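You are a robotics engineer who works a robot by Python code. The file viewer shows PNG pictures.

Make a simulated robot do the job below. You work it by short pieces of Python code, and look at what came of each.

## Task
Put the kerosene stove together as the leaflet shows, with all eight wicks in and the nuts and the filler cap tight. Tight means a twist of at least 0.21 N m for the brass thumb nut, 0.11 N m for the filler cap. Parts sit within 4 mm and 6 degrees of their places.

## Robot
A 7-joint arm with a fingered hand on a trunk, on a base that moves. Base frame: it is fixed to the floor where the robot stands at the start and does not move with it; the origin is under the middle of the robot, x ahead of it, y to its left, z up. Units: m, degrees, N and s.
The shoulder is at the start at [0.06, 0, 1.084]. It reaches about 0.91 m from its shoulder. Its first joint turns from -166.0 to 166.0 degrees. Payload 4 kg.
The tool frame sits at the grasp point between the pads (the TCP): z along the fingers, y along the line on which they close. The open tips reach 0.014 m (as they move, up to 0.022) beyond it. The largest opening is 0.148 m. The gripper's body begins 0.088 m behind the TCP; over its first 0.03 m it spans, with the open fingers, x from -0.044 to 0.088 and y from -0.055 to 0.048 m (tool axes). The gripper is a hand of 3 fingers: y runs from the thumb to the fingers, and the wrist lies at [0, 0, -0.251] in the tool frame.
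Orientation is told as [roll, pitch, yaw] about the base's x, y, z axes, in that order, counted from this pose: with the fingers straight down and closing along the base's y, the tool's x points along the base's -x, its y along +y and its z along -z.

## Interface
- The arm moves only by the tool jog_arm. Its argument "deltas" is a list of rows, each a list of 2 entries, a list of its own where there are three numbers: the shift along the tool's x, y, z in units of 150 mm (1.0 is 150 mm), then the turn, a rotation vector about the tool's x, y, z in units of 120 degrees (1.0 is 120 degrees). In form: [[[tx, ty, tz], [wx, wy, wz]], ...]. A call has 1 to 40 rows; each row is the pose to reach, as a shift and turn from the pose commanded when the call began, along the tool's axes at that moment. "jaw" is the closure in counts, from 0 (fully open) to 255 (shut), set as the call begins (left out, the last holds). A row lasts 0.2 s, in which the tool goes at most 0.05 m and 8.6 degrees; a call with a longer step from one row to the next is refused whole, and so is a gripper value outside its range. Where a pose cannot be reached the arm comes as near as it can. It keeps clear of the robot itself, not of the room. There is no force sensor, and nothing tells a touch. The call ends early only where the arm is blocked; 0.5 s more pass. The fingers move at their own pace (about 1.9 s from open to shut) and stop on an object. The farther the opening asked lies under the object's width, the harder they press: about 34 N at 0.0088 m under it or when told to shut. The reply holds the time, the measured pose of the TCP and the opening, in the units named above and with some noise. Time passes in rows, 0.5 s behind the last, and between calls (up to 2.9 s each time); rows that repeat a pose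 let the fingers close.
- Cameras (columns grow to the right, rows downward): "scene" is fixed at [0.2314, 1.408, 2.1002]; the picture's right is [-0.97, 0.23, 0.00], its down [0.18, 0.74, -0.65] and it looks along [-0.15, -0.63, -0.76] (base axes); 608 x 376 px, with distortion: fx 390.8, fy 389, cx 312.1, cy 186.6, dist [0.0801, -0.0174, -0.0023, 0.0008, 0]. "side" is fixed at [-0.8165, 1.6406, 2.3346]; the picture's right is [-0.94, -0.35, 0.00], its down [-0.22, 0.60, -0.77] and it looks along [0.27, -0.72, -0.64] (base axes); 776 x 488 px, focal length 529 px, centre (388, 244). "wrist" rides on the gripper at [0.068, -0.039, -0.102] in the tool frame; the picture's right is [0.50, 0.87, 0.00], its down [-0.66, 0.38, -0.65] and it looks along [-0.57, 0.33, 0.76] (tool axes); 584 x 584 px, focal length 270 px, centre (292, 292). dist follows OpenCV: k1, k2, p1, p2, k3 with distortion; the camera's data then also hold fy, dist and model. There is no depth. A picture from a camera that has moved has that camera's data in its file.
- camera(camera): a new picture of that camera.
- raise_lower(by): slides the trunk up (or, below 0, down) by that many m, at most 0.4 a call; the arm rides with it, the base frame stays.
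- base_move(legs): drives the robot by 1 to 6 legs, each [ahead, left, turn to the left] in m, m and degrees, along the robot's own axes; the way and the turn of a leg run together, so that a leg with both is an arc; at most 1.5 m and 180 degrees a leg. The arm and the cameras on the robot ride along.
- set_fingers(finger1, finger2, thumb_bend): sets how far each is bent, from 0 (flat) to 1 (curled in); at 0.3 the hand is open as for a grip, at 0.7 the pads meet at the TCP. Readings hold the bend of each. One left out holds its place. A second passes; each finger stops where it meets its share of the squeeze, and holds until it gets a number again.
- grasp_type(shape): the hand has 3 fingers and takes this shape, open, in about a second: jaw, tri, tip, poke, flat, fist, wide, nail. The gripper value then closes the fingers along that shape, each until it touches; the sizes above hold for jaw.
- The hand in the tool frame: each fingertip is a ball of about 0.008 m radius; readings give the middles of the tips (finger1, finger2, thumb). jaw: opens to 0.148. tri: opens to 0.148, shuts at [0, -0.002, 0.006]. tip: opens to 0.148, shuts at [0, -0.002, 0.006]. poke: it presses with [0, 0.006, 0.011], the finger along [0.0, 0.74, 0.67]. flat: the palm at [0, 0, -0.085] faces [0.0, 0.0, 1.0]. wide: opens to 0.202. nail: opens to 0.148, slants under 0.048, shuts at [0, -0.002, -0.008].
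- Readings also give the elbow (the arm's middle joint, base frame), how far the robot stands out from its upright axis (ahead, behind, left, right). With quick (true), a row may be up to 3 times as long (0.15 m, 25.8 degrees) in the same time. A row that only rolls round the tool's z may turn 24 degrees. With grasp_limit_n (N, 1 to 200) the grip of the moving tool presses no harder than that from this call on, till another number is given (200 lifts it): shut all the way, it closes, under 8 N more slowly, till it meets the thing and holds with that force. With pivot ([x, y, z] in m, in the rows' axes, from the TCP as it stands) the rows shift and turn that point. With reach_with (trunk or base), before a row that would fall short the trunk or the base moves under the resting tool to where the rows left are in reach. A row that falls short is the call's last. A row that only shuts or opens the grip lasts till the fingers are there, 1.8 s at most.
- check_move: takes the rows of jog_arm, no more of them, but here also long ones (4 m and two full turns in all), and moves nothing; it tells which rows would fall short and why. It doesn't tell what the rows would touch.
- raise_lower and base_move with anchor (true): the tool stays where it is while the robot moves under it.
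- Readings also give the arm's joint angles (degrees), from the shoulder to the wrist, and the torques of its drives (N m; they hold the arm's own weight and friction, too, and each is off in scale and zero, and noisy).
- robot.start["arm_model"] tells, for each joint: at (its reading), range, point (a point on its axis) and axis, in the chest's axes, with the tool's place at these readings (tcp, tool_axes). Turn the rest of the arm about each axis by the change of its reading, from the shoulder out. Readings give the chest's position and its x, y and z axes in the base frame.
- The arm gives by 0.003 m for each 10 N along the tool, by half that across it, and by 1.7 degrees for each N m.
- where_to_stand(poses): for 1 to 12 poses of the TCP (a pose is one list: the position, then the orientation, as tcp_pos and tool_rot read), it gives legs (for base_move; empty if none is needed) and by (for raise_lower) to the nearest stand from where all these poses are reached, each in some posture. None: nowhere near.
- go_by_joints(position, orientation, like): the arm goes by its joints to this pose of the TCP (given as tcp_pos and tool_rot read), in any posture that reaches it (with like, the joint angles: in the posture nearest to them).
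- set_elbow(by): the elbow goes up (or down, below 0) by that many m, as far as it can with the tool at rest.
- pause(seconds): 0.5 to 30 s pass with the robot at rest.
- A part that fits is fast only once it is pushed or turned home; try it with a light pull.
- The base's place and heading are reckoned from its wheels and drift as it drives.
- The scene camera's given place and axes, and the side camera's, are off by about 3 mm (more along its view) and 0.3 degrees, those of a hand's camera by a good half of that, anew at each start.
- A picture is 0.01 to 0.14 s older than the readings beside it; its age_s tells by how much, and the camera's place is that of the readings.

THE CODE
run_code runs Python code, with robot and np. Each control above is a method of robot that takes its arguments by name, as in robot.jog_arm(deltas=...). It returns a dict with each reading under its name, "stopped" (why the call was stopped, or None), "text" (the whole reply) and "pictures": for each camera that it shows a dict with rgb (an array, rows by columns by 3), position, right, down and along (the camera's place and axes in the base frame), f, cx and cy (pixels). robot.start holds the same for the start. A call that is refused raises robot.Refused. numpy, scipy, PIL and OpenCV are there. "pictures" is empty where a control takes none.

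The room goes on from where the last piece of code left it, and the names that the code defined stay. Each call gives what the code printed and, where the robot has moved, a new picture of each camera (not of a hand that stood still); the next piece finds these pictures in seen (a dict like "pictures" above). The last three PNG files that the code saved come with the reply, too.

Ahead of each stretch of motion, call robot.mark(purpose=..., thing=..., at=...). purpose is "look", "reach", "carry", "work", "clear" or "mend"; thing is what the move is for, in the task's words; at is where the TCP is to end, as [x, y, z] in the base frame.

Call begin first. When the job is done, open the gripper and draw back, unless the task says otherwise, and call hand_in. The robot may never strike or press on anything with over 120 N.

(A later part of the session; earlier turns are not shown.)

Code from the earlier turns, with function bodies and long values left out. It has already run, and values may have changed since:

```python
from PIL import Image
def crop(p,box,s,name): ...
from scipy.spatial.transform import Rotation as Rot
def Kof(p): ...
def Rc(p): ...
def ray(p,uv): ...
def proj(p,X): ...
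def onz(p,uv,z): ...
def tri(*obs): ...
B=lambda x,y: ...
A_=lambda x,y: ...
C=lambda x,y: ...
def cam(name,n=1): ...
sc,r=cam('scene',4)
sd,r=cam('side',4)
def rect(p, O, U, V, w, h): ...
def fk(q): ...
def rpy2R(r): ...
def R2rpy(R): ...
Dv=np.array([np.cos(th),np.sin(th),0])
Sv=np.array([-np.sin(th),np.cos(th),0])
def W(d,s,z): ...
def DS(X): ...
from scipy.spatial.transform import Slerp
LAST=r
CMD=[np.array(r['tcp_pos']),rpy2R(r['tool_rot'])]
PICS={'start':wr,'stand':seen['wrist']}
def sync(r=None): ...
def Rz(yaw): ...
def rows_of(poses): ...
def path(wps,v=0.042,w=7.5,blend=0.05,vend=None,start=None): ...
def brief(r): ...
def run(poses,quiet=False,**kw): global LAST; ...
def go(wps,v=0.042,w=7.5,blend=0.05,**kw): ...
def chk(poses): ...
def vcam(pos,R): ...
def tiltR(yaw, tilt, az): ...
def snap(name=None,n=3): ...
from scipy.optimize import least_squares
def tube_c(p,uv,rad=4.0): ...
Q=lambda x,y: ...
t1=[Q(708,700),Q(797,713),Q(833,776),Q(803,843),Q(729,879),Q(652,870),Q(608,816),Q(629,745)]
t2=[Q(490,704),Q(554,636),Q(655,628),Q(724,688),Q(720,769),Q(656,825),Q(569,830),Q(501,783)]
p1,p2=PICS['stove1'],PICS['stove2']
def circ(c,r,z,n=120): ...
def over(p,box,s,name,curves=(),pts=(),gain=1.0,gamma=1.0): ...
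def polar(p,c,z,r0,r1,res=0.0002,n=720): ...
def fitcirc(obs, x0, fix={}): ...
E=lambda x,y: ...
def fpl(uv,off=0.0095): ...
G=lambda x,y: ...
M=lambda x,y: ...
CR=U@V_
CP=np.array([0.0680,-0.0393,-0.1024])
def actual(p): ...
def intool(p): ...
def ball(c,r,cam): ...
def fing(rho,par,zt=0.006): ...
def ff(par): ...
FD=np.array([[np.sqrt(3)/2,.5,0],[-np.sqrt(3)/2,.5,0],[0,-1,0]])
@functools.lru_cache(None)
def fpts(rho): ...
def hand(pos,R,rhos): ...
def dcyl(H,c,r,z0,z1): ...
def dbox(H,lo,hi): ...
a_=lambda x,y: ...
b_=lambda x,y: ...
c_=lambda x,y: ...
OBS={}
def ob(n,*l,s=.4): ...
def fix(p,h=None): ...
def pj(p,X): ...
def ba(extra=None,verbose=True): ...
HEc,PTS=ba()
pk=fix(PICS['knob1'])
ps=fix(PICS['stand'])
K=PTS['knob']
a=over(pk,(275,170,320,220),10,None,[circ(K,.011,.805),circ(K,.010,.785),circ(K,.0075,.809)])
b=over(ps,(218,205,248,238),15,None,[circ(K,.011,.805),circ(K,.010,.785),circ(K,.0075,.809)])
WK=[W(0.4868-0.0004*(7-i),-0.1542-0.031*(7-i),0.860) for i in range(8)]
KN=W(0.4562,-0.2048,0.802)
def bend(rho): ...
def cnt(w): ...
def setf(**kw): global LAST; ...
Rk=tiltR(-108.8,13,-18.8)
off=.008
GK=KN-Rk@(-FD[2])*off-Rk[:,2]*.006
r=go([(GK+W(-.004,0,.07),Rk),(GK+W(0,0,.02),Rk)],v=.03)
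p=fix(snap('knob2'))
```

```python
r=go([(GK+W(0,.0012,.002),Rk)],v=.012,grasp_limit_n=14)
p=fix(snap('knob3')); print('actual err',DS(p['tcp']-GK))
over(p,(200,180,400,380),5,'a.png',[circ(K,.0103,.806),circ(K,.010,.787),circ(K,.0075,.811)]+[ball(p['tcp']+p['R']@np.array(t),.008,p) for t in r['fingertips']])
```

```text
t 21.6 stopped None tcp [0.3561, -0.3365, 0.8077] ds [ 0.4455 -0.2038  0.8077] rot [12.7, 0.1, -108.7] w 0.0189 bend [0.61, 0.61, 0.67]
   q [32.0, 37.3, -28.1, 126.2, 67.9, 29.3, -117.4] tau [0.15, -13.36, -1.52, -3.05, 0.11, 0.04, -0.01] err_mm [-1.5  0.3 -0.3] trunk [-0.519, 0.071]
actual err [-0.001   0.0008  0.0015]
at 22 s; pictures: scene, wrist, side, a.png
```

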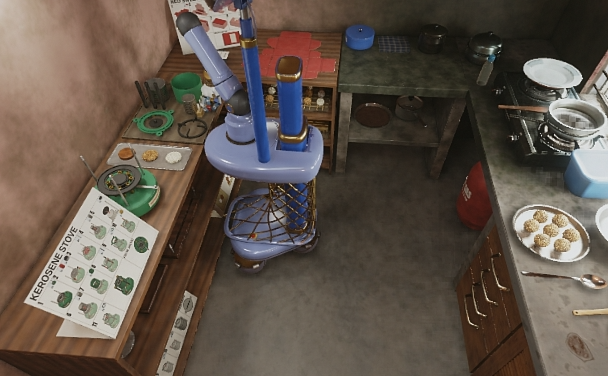

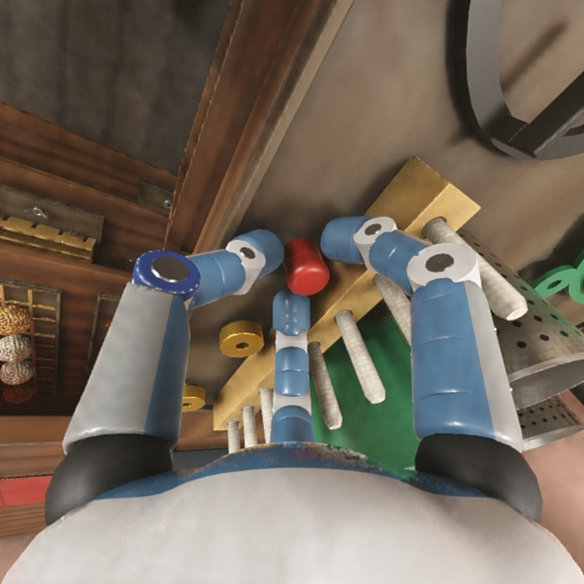

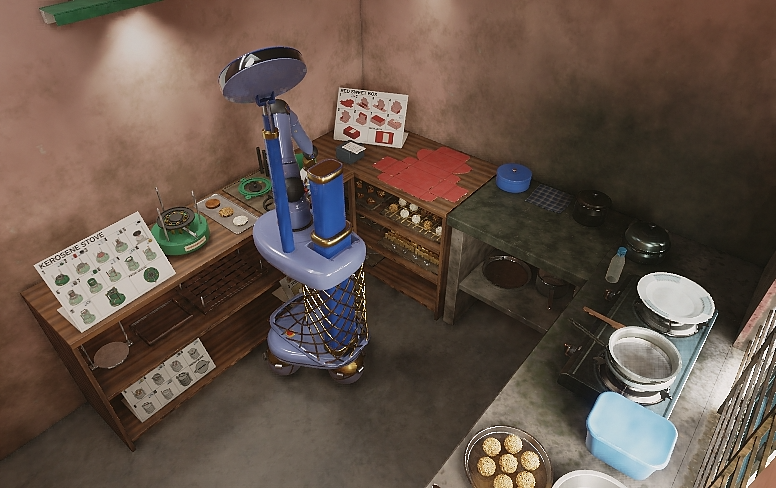

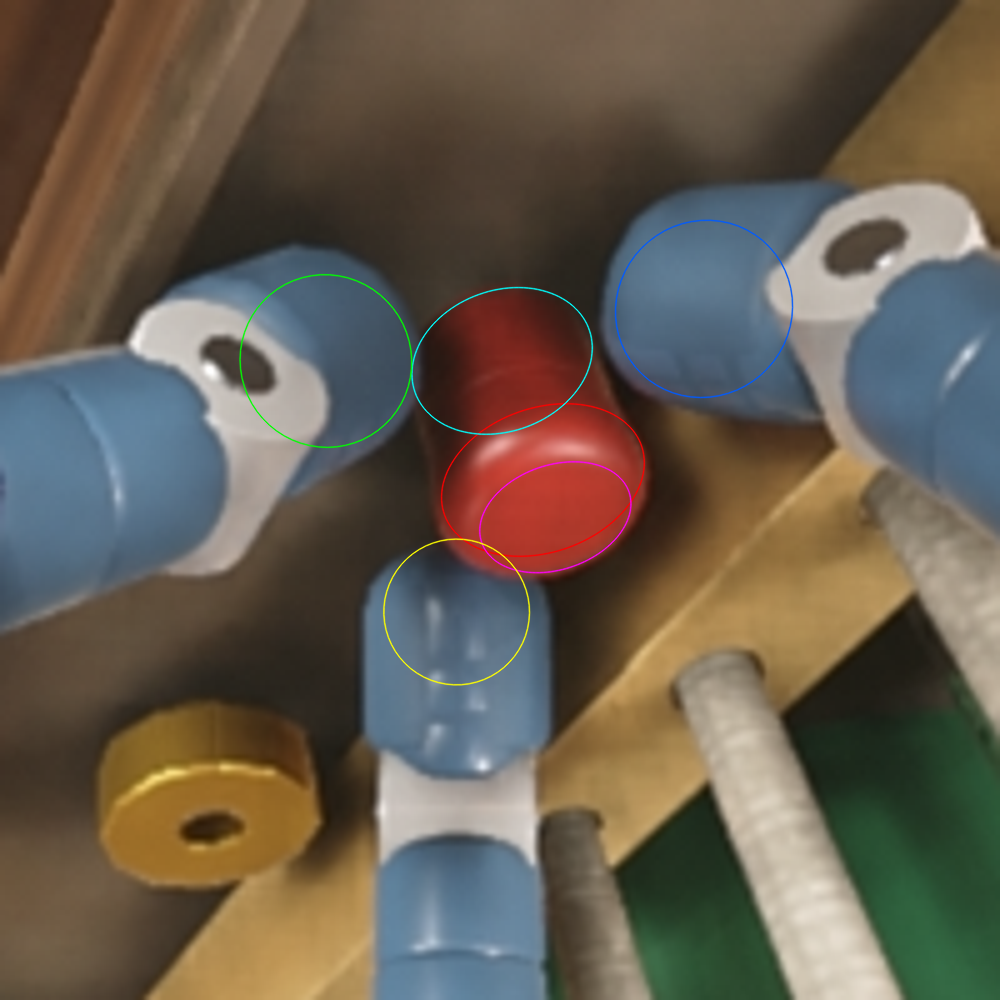

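```python
r=setf(finger1=.68,finger2=.68,thumb_bend=.697)
p=fix(snap('knob4')); print('actual err',DS(p['tcp']-GK))
over(p,(200,180,400,380),5,'a.png',[circ(K,.0103,.806),circ(K,.010,.787),circ(K,.0075,.811)]+[ball(p['tcp']+p['R']@np.array(t),.008,p) for t in r['fingertips']])
```

```text
None bend [0.64, 0.64, 0.69] tips [[0.0167, 0.008, 0.0083], [-0.0154, 0.0091, 0.0081], [-0.001, -0.0098, 0.0056]] w 0.0093
actual err [ 0.0003 -0.0004  0.0018]
at 23 s; pictures: scene, wrist, side, a.png
```

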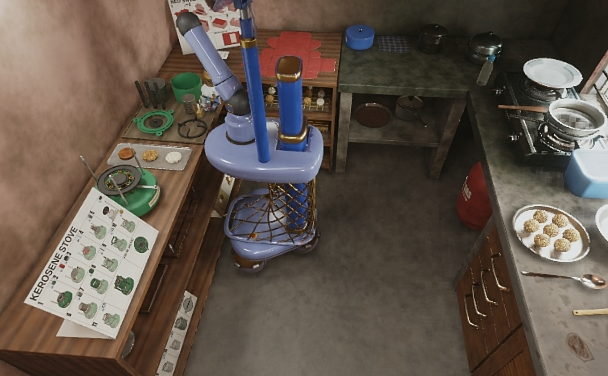

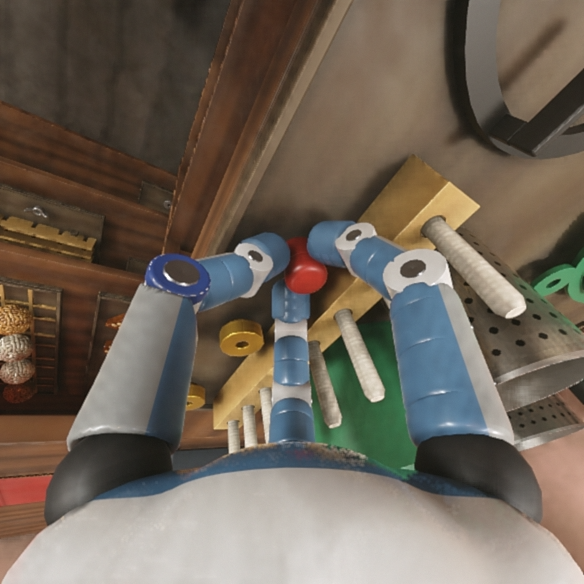

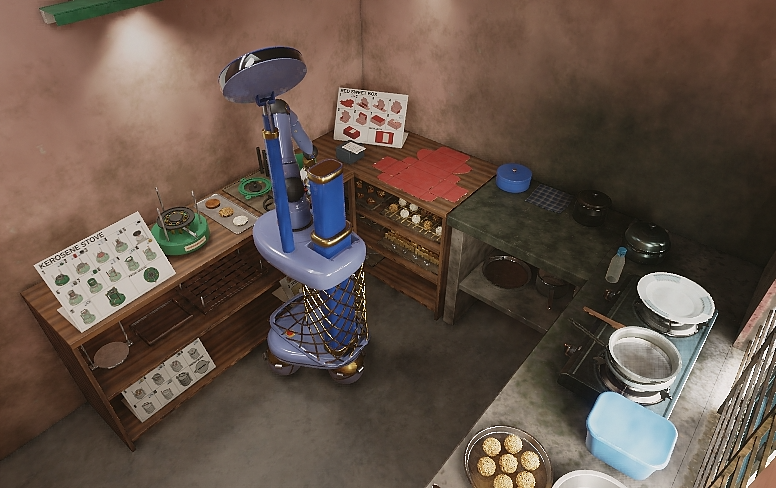

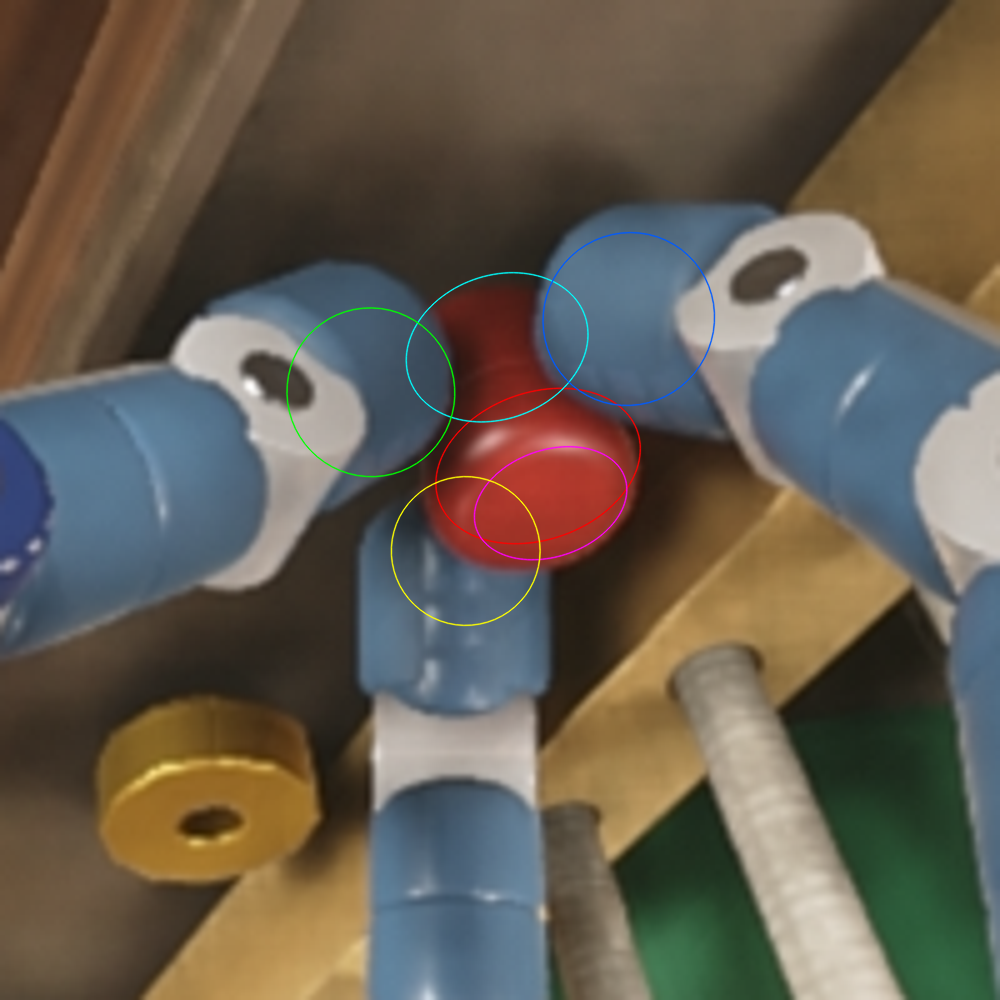

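```python
SC=np.mean([PTS['t%d'%i] for i in range(8)],0); PEG=PTS['peg']; print(DS(SC))
def sv(r,ang,z): a=np.radians(ang); return np.r_[(SC+r*(np.cos(a)*Dv+np.sin(a)*Sv))[:2],z]
RODS=[sv(.098,a,1.0245) for a in (0,120,240)]
WORLD={'rodA':(RODS[0],.004,.84,1.025),'rodB':(RODS[1],.004,.84,1.025),'rodC':(RODS[2],.004,.84,1.025),'plate':(SC,.083,.893,.905),'tank':(SC,.126,.78,.843),
 'inner':(W(.545,-.18,0),.031,.787,.88),'outer':(W(.743,-.273,0),.056,.787,.885),'green':(W(.59,-.307,0),.079,.787,.885),
 'sp1':(W(.794,-.192,0),.008,.787,.945),'sp2':(W(.746,-.192,0),.008,.787,.945),'sp3':(W(.697,-.19,0),.008,.787,.945)}
for i,w in enumerate(WK): WORLD['w%d'%(i+1)]=(w,.004,.79,.86)
def clear(poses,rhos,skip=(),top=4,sub=3):
    pp=[tuple(CMD)]+list(poses) if len(poses)>1 else list(poses); res={}
    full=[]
    for a,b in zip(pp[:-1],pp[1:]):
        sl=Slerp([0,1],Rot.from_matrix([a[1],b[1]]))
        full+=[(a[0]+(b[0]-a[0])*t,sl(t).as_matrix()) for t in np.linspace(0,1,sub+1)[1:]]
    for pos,R in (full or pp):
        H=hand(pos,R,rhos)
        for k,v in WORLD.items():
            if k not in skip: res[k]=min(res.get(k,9),dcyl(H,*v))
        res['wall']=min(res.get('wall',9),(0.835-DS(H[:,:3])[:,0]-H[:,3]).min())
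    print('clear',[(k,round(v,4)) for k,v in sorted(res.items(),key=lambda x:x[1])[:top]])
p=fix(PICS['knob4']); kb_t=p['R'].T@(np.r_[K[:2],.787]-GK-np.array([0,0,.0017])); print(kb_t)
tgt=PEG+np.array([0,0,.012])-Rk@kb_t
ps_=path([(GK+W(-.006,0,.10),Rk),(W(.53,.04,.96),Rk),(tgt+W(-.005,-.10,.03),Rk),(tgt+W(0,0,.02),Rk),(tgt,Rk)],blend=.06); clear(ps_,[.018,.018,.01]); chk(ps_); print(len(ps_),DS(tgt))
robot.mark(purpose="carry",thing="red knob",at=list(tgt-np.array([0,0,.025])))
r=run(ps_)
p=fix(snap('knob5'))
kb=p['tcp']+p['R']@kb_t; ax=p['R']@Rk.T@np.array([0,0,1.])
over(p,(200,160,400,360),5,'a.png',[circ(kb,.0103,kb[2]+.019),circ(kb,.010,kb[2]),circ(kb,.0075,kb[2]+.024),circ(PEG,.004,PEG[2])])
```

```text
[0.6336 0.415  0.9023]
[-0.0001  0.0043  0.0222]
clear [('w5', np.float64(0.0093)), ('w8', np.float64(0.0116)), ('w7', np.float64(0.0126)), ('w6', np.float64(0.015))]
every row is in reach
fingertips at the last pose, as now bent (base frame): [[0.608, 0.249, 0.91], [0.598, 0.219, 0.91], [0.586, 0.24, 0.908]]
20 [0.486  0.4157 0.9161]
t 27.1 stopped None tcp [0.5936, 0.2374, 0.9163] ds [0.4854 0.416  0.9163] rot [12.8, -0.2, -108.9] w 0.0087 bend [0.64, 0.64, 0.69]
   q [-63.0, 22.1, -11.1, 117.7, -11.0, 33.3, 61.5] tau [-0.08, -12.95, -0.1, -4.71, -0.06, -0.24, -0.01] err_mm [-0.5  0.5  0.2] trunk [-0.519, 0.071]
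at 27 s; pictures: scene, wrist, side, a.png
```

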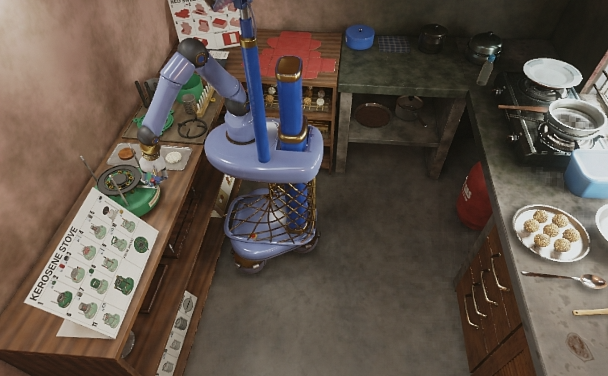

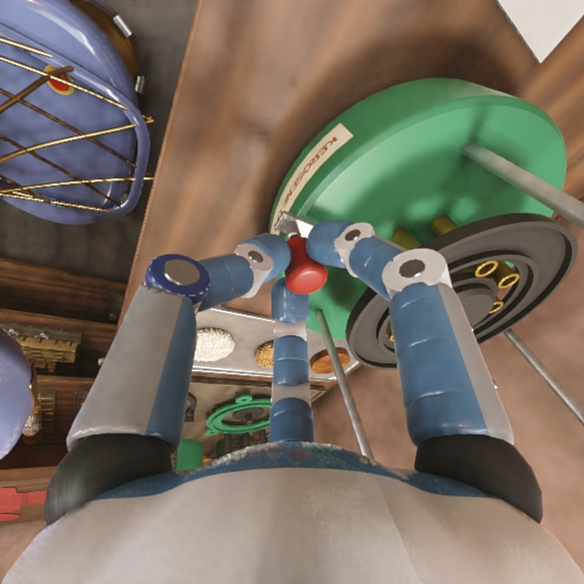

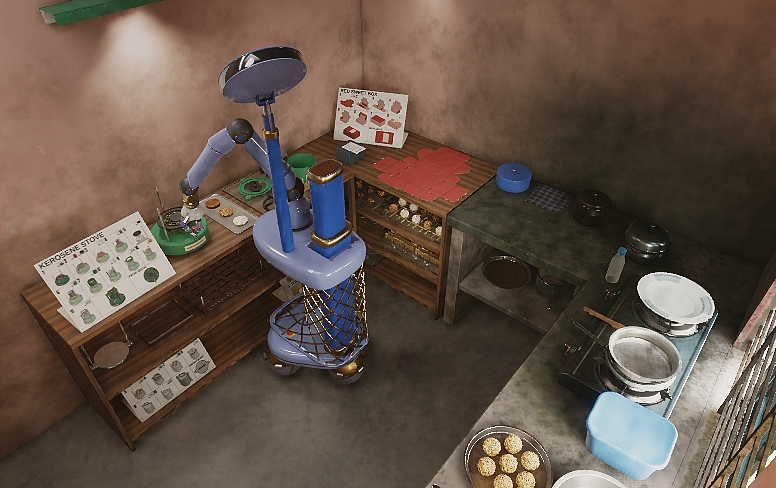

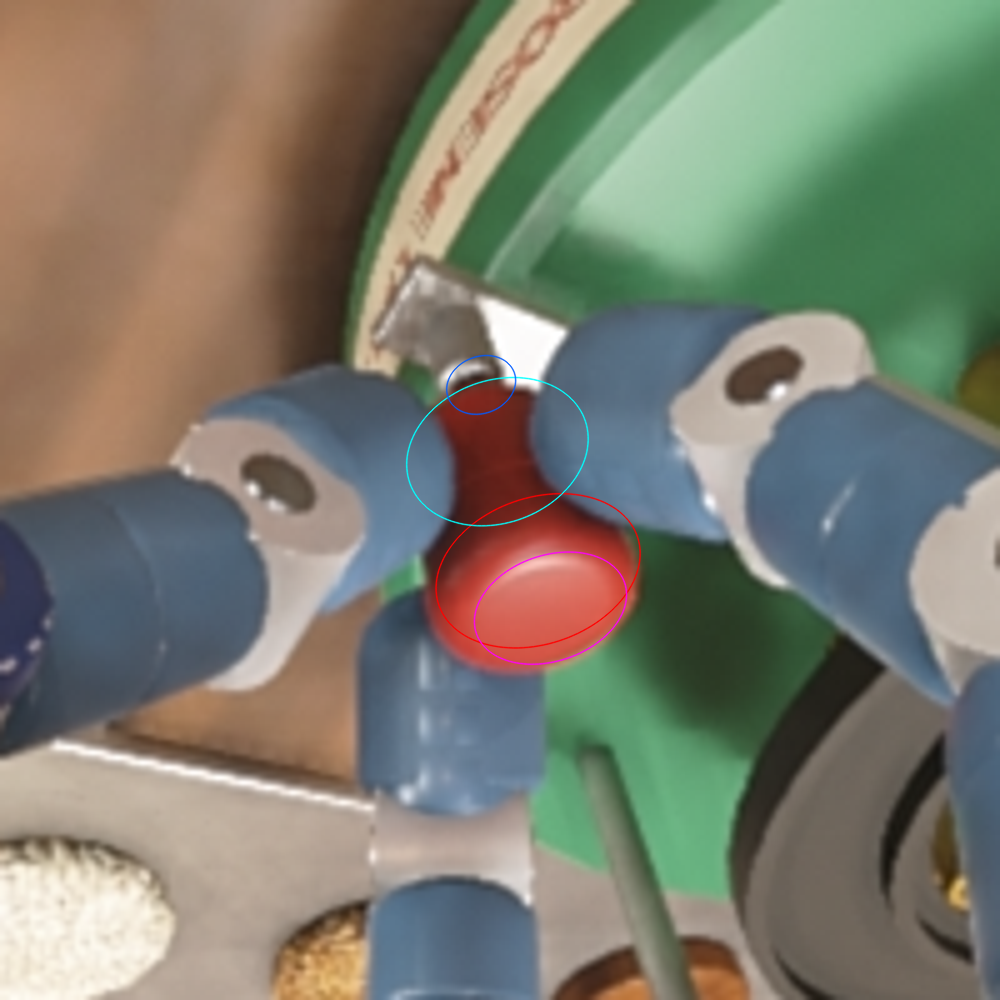

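```python
robot.mark(purpose="work",thing="red knob",at=list(tgt-np.array([0,0,.026])))
t0=CMD[0]-0.0004*np.r_[p['right'][:2],0]
r=run([(t0-np.array([0,0,z]),Rk) for z in(.006,.011,.015,.019,.023,.026)])
p=fix(snap('knob6'))
kb=np.r_[PEG[:2],.871]
over(p,(200,160,400,360),5,'a.png',[circ(kb,.0103,kb[2]+.019),circ(kb,.010,kb[2]),circ(kb,.0075,kb[2]+.024)]); print(r['fingertips'])
```

```text
t 28.8 stopped None tcp [0.5944, 0.2388, 0.8904] ds [0.4857 0.4176 0.8904] rot [13.0, 0.1, -108.7] w 0.0087 bend [0.64, 0.65, 0.69]
   q [-63.1, 25.3, -11.2, 118.7, -11.2, 29.0, 62.3] tau [0.68, -10.19, -1.13, -2.69, -0.14, 0.12, -0.01] err_mm [0.7 2.  0.3] trunk [-0.519, 0.071]
[[0.0159, 0.0069, 0.0082], [-0.0159, 0.0083, 0.0076], [-0.001, -0.0098, 0.0056]]
at 29 s; pictures: scene, wrist, side, a.png
```

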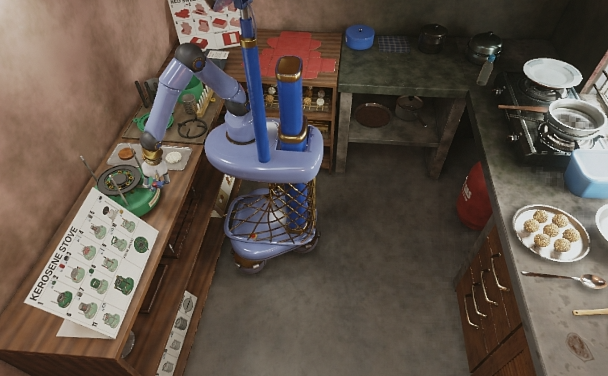

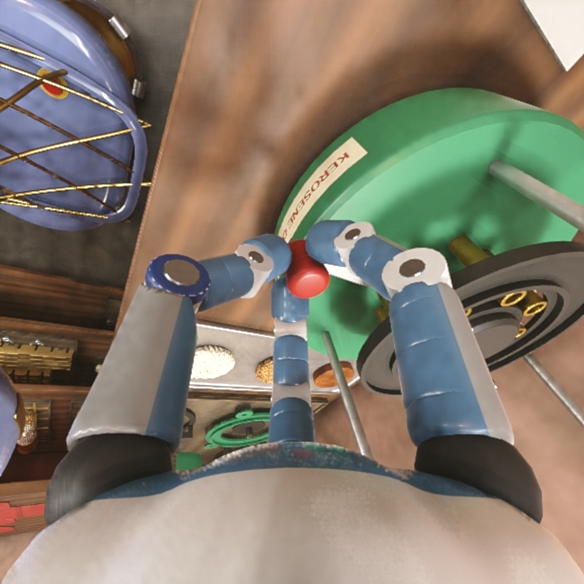

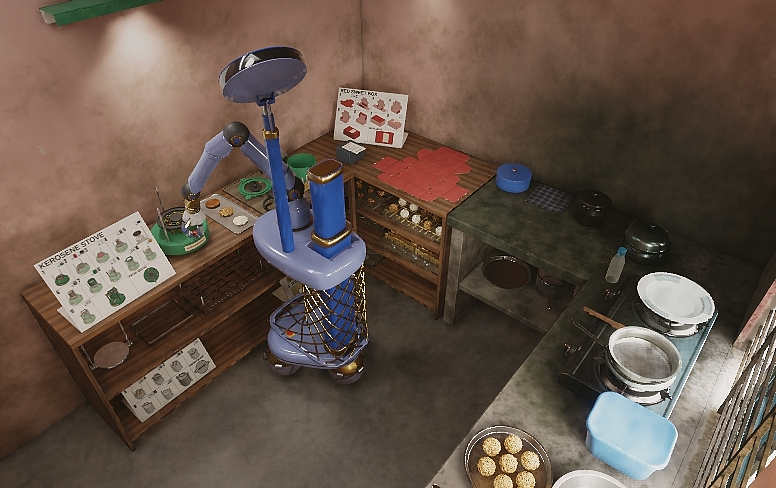

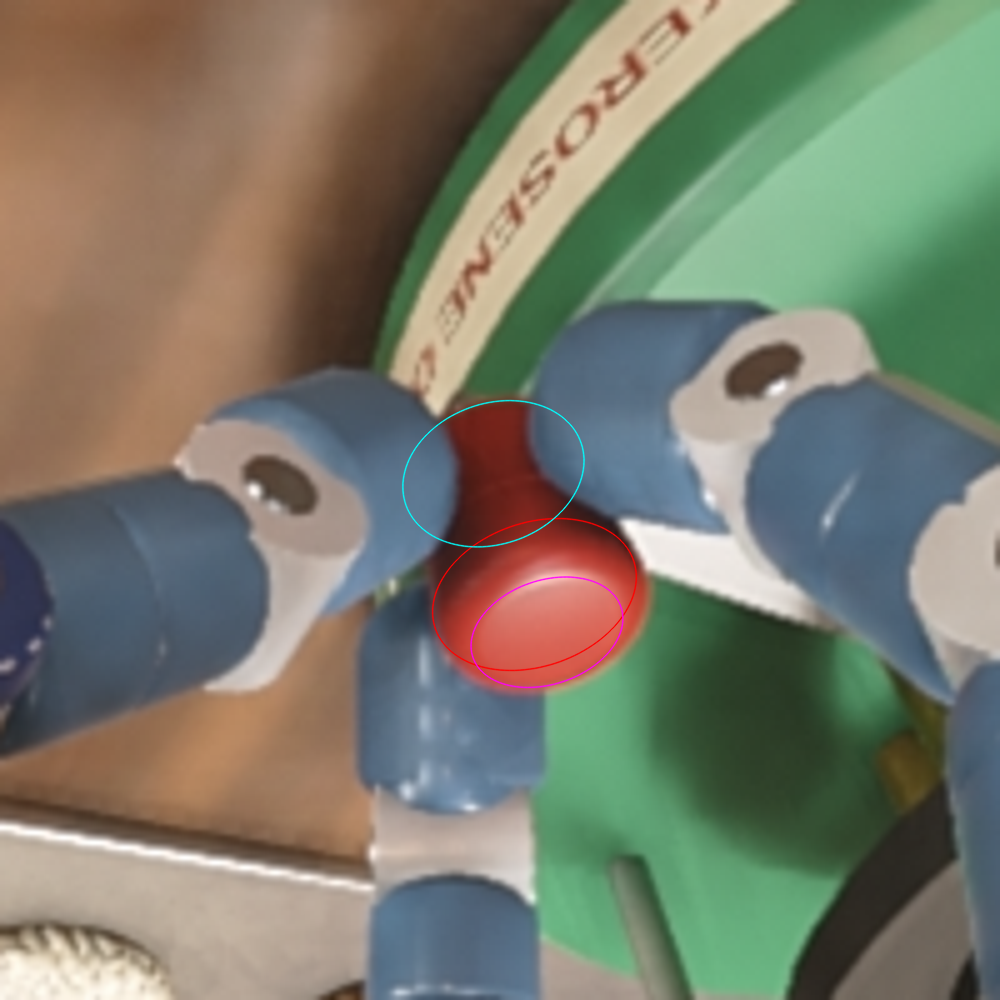

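```python
def force(r,base):
    """vertical-ish tool force from the change of torques (base frame)"""
    q=np.array(r['joint angles']); t,R,pts,ax=fk(q); J=np.cross(ax,t-pts)
    d=np.array(r['joint torques'])-np.array(base)
    F=np.linalg.lstsq(J[:6],d[:6],rcond=None)[0]; return np.round(np.array(r['chest axes']).T@F,1)
tau0=[-0.08,-13.3,-0.1,-4.6,-0.06,-0.24,-0.01]
print(force(LAST,tau0))
r=run([(t0-np.array([0,0,.029]),Rk)]); print(force(r,tau0))
p=fix(snap('knob7')); a=over(p,(240,210,360,330),6,None,[circ(kb,.0103,kb[2]+.019),circ(kb,.010,kb[2]),circ(kb,.0075,kb[2]+.024)])
r=run([(t0-np.array([0,0,.025]),Rk),(t0-np.array([0,0,.0222]),Rk)]); print(force(r,tau0))
p=fix(snap('knob8')); b=over(p,(240,210,360,330),6,None,[circ(kb,.0103,kb[2]+.019),circ(kb,.010,kb[2]),circ(kb,.0075,kb[2]+.024)])
Image.fromarray(np.hstack([a,b])).save('a.png')
```

```text
[ 1.2 -2.1 -7.1]
t 29.3 stopped None tcp [0.5939, 0.238, 0.889] ds [0.4855 0.4167 0.889 ] rot [13.1, 0.1, -108.7] w 0.0092 bend [0.64, 0.65, 0.69]
   q [-63.1, 25.6, -11.3, 118.8, -11.3, 28.5, 62.4] tau [0.4, -10.26, -0.85, -2.22, -0.06, 0.12, 0.02] err_mm [0.2 1.2 1.9] trunk [-0.519, 0.071]
[-0.  -2.  -6.7]
t 30.2 stopped None tcp [0.5937, 0.2363, 0.8913] ds [0.4859 0.415  0.8913] rot [12.6, -0.2, -108.8] w 0.0102 bend [0.63, 0.65, 0.68]
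   q [-63.0, 25.1, -11.2, 118.8, -11.2, 29.3, 62.2] tau [0.86, -13.98, -1.12, -5.25, -0.2, 0.23, -0.03] err_mm [ 0.  -0.5 -2.6] trunk [-0.519, 0.071]
[ 1.  -1.8  2.2]
at 30 s; pictures: scene, wrist, side, a.png
```

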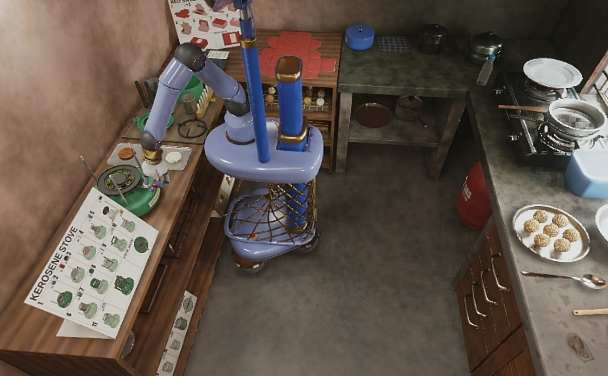

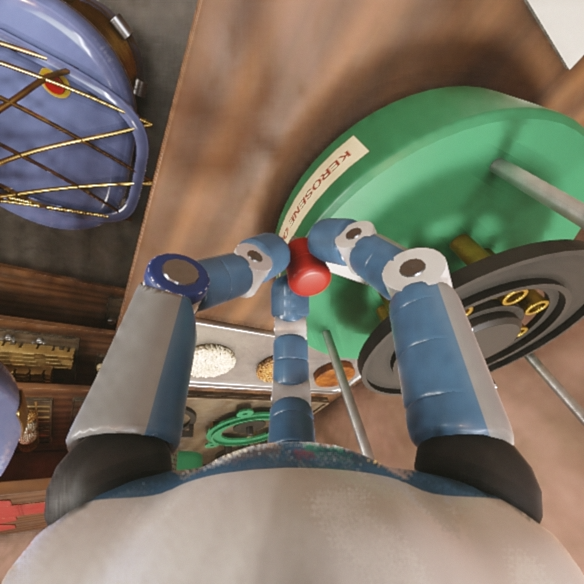

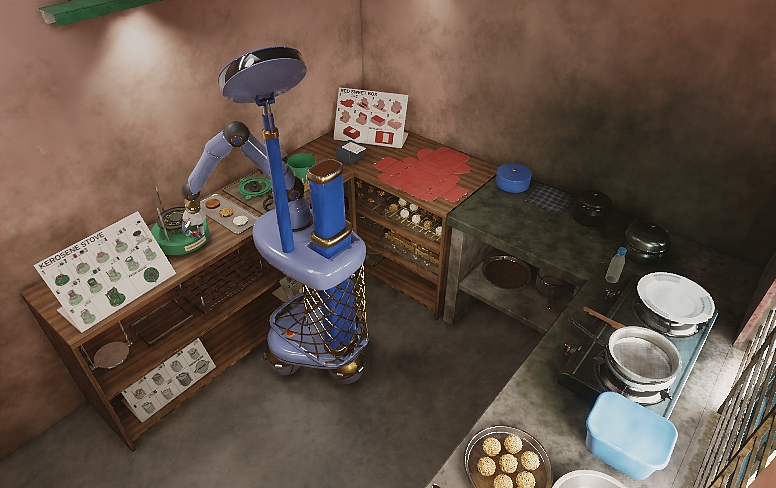

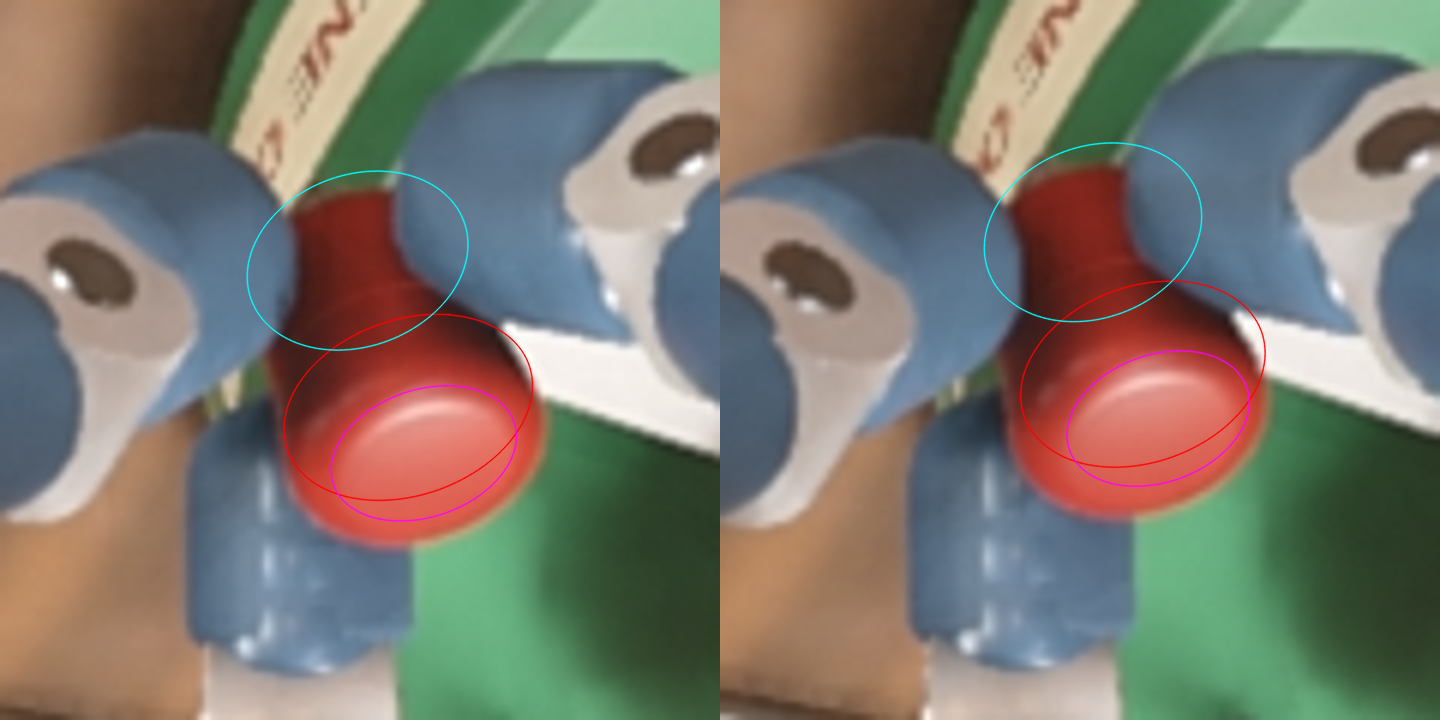

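```python
robot.mark(purpose="clear",thing="red knob",at=list(t0+np.array([0,0,.02])))
r=run([(t0-np.array([0,0,.024]),Rk)]*2+[(t0+np.array([0,0,z]),Rk) for z in(-.018,0.0,.015,.02)],jaw=cnt(.042))
p=fix(snap('knob9'))
over(p,(250,170,350,270),10,'a.png',[circ(kb,.0103,kb[2]+.019),circ(kb,.010,kb[2]),circ(kb,.0075,kb[2]+.024)])
crop(PICS['knob5'],(260,200,330,260),14,'b.png')
```

```text
t 31.8 stopped None tcp [0.5935, 0.2383, 0.9354] ds [0.485  0.4169 0.9354] rot [12.8, 0.1, -108.7] w 0.0428 bend [0.59, 0.58, 0.58]
   q [-62.9, 19.8, -10.9, 117.0, -11.0, 36.2, 61.0] tau [-0.23, -11.6, -0.34, -5.46, -0.11, -0.13, 0.03] err_mm [-0.2  1.5 -0.7] trunk [-0.519, 0.071]
at 32 s; pictures: scene, wrist, side, a.png, b.png
```

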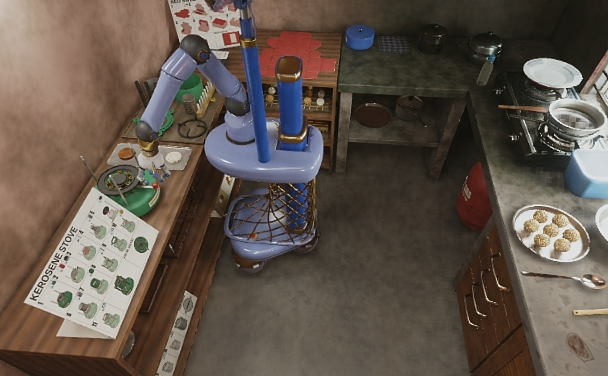

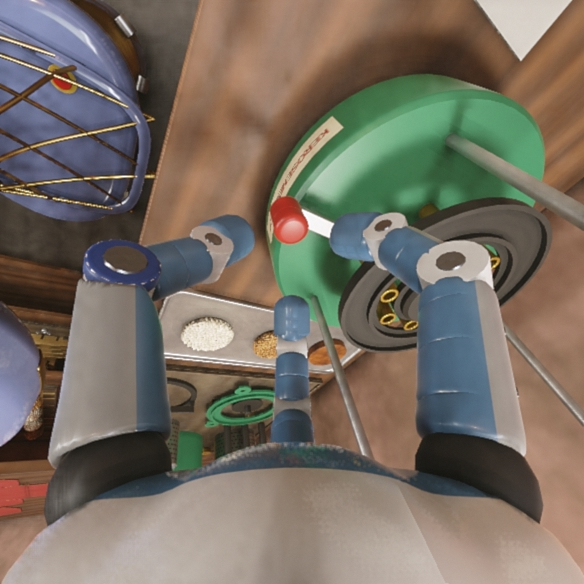

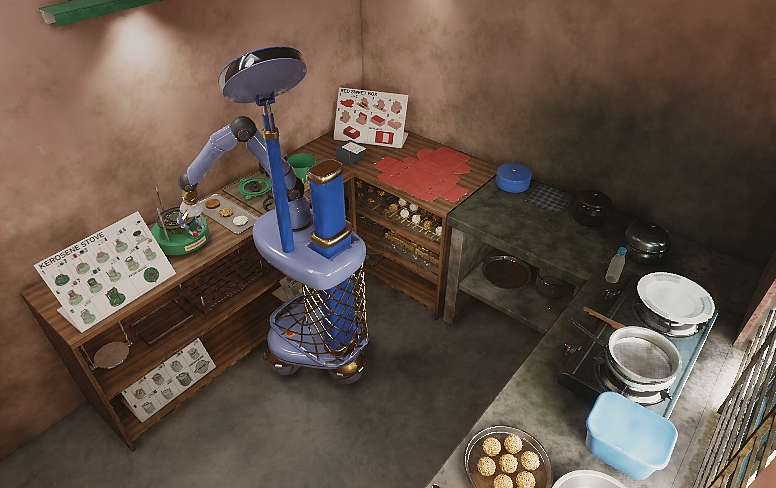

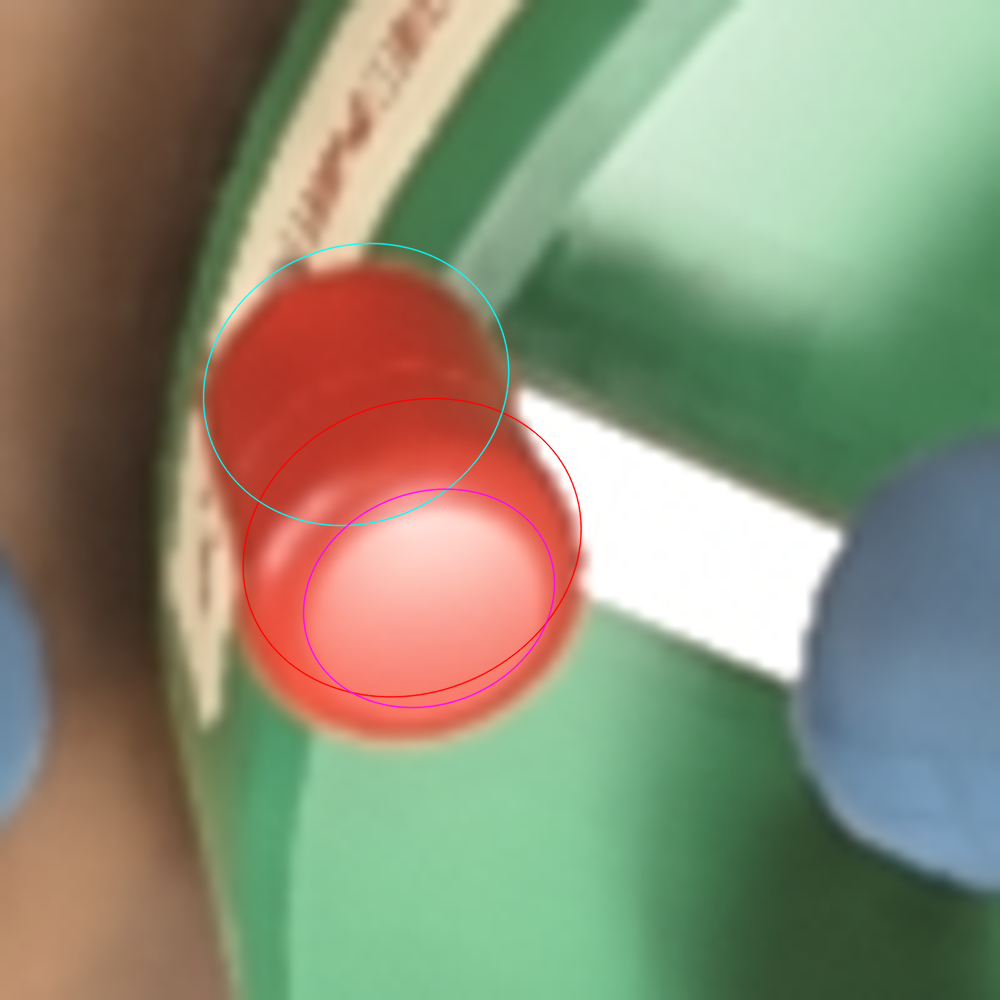

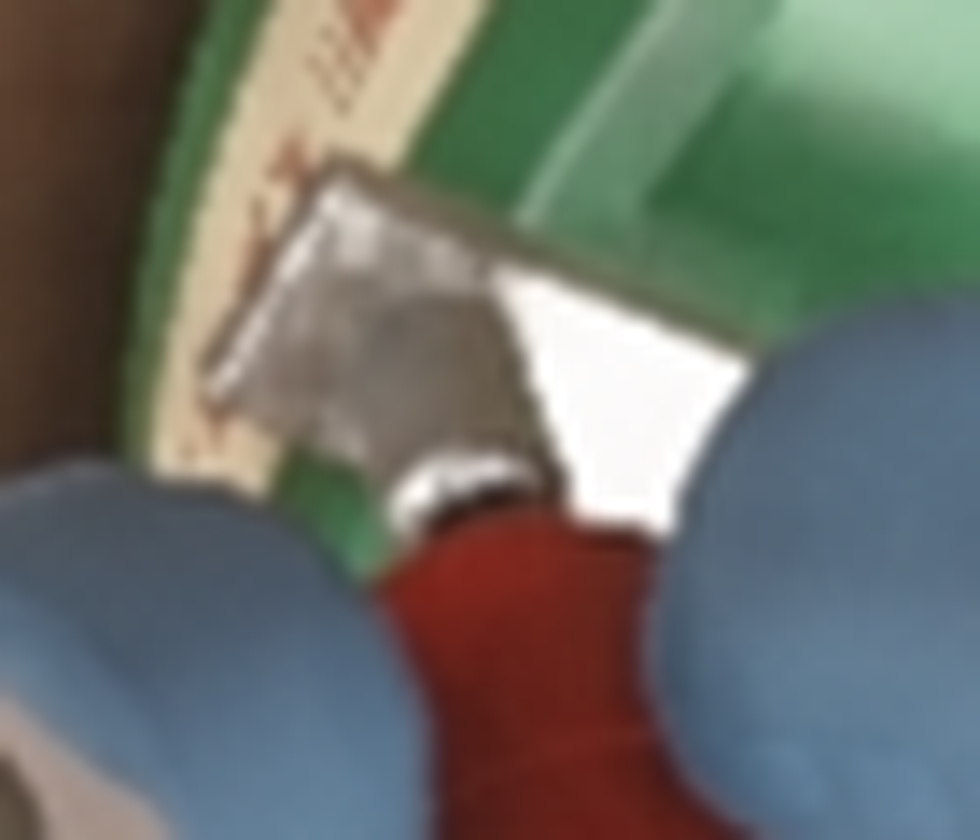

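```python
crop(sc,(150,0,300,110),7,'a.png'); crop(sd,(270,80,420,190),7,'b.png')
def Rp(dr,t):
    a=np.radians(dr); e=np.cos(a)*Dv+np.sin(a)*Sv; t=np.radians(t); Z=np.array([0,0,1.])
    z=-np.sin(t)*e-np.cos(t)*Z; y=np.cos(t)*e-np.sin(t)*Z; return np.stack([np.cross(y,z),y,z],1)
p1=fix(PICS['stove1'])
for z in(.85,.855,.86,.865): X=onz(p1,E(164,620),z); d=DS(X-SC); print(z,DS(X),np.hypot(*d[:2]),np.degrees(np.arctan2(d[1],d[0])))
NECK=W(.6845,.3265,.861)
def hand2(pos,R,rhos):
    H=hand(pos,R,rhos); ex=np.array([[0,0,z,r] for z,r in[(-.15,.045),(-.18,.045),(-.21,.045),(-.251,.055)]]); return np.vstack([H,np.c_[ex[:,:3]@R.T+pos,ex[:,3]]])
for t in(35,40,45,50,55,60,70):
    row=[]
    for dr in(-40,-50,-60,-70,-90,-110,-130,-140,-150):
        R=Rp(dr,t); pos=NECK+np.array([0,0,-.003])-R@np.array([0,.013,.006]); H=hand2(pos,R,[.031,.031,.008])
        c={k:dcyl(H,*WORLD[k]) for k in('plate','rodA','rodC','tank')}; c['wall']=(0.835-DS(H[:,:3])[:,0]-H[:,3]).min()
        k=min(c,key=c.get); row.append('%d:%s%.0f'%(dr,k[0]+k[-1],c[k]*1000))
    print(t,row)
```

```text
0.85 [0.6917 0.3256 0.85  ] 0.10660492387715331 -56.99690104480108
0.855 [0.6881 0.3255 0.855 ] 0.10482176234113226 -58.68399330408217
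0.86 [0.6845 0.3253 0.86  ] 0.10313258001309814 -60.42790509260113
0.865 [0.681  0.3252 0.865 ] 0.10154206711715826 -62.2281615346926
35 ['-40:pe-12', '-50:pe-14', '-60:pe-14', '-70:pe-14', '-90:pe-11', '-110:pe-4', '-130:pe-4', '-140:pe-13', '-150:pe-17']
40 ['-40:wl-23', '-50:pe-11', '-60:pe-11', '-70:pe-11', '-90:pe-8', '-110:pe-3', '-130:pe-1', '-140:pe-10', '-150:pe-16']
45 ['-40:wl-37', '-50:wl-15', '-60:pe-9', '-70:pe-9', '-90:pe-6', '-110:pe-2', '-130:pe3', '-140:pe-5', '-150:pe-14']
50 ['-40:wl-49', '-50:wl-26', '-60:pe-6', '-70:pe-6', '-90:pe-4', '-110:pe-0', '-130:pe5', '-140:pe-1', '-150:pe-9']
55 ['-40:wl-60', '-50:wl-35', '-60:wl-6', '-70:pe-2', '-90:pe-1', '-110:pe2', '-130:tk4', '-140:pe3', '-150:pe-5']
60 ['-40:wl-70', '-50:wl-43', '-60:wl-13', '-70:pe1', '-90:pe2', '-110:tk3', '-130:tk3', '-140:tk3', '-150:rC-1']
70 ['-40:wl-86', '-50:wl-57', '-60:wl-23', '-70:tk0', '-90:tk0', '-110:tk0', '-130:tk0', '-140:tk0', '-150:tk0']
at 32 s; pictures: a.png, b.png
```

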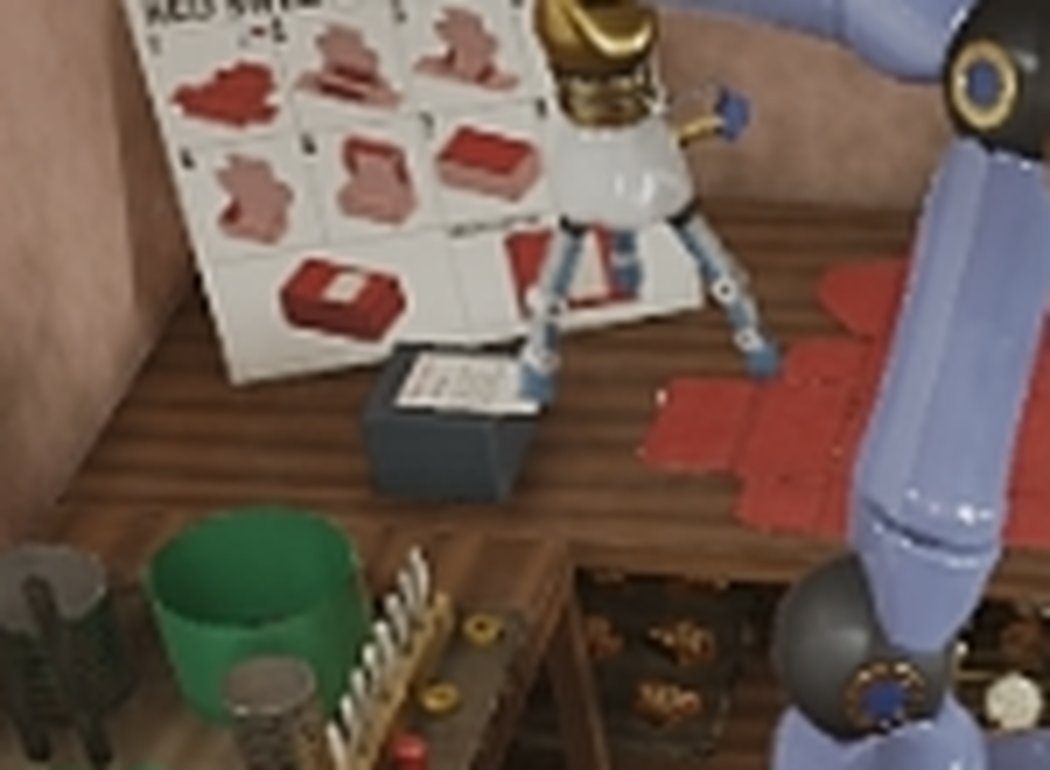

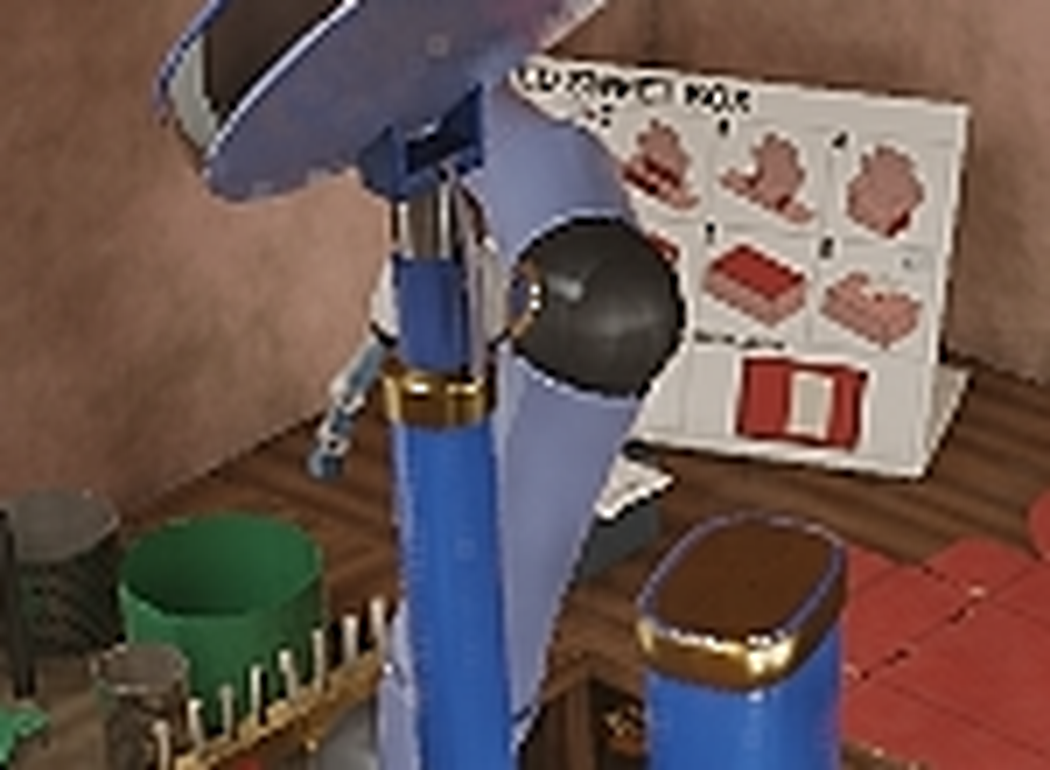

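```python
def base(ahead,left,turn=0.,**kw):
    global LAST
    r=robot.base_move(legs=[[float(ahead),float(left),float(turn)]],**kw); LAST=r; 
    old=BASE.copy(); BASE[:]=r['robot x, y, heading']
    sync(r)
    print('base',r['robot x, y, heading'],DS([*r['robot x, y, heading'][:2],0]),'stopped',r['stopped']); brief(r); return r
BASE=np.array(LAST['robot x, y, heading'],float)
for n,uv,z in[('box fl',(150+380/7,495/7),.778),('box fr',(150+505/7,500/7),.778),('leaf bl',(150+232/7,383/7),.778),('leaf br',(150+705/7,308/7),.778),('corner',(150+570/7,540/7),.778)]: print(n,DS(onz(sc,uv,z)))
CAP=W(.7516,-.3609,.797)
robot.mark(purpose="reach",thing="filler cap",at=list(CAP))
r=base(0,-0.20)
r=setf(finger1=bend(.034),finger2=bend(.034),thumb_bend=.80)
p=snap('thumb80'); crop(p,(100,150,484,470),3,'a.png')
```

```text
box fl [ 0.5903 -0.5663  0.778 ]
box fr [ 0.485 -0.571  0.778]
leaf bl [ 0.7628 -0.7195  0.778 ]
leaf br [ 0.3768 -0.8908  0.778 ]
corner [ 0.4182 -0.52    0.778 ]
base [0.0948, -0.1351, -19.3] [ 0.1333 -0.0973  0.    ] stopped None
t 33.7 stopped None tcp [0.5296, 0.0474, 0.9366] ds [0.4861 0.2155 0.9366] rot [12.8, 0.1, -108.8] w 0.0424 bend [0.59, 0.59, 0.58]
   q [-62.8, 19.8, -10.9, 117.0, -11.0, 36.2, 60.9] tau [-0.15, -12.31, -0.2, -5.04, -0.03, -0.26, -0.06] err_mm [0. 0. 0.] trunk [-0.519, 0.071]
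None bend [0.55, 0.55, 0.85] tips [[0.0306, 0.0171, 0.0059], [-0.0299, 0.018, 0.0059], [0.0001, 0.0079, -0.0062]] w 0.0196
at 36 s; pictures: scene, wrist, side, a.png
```

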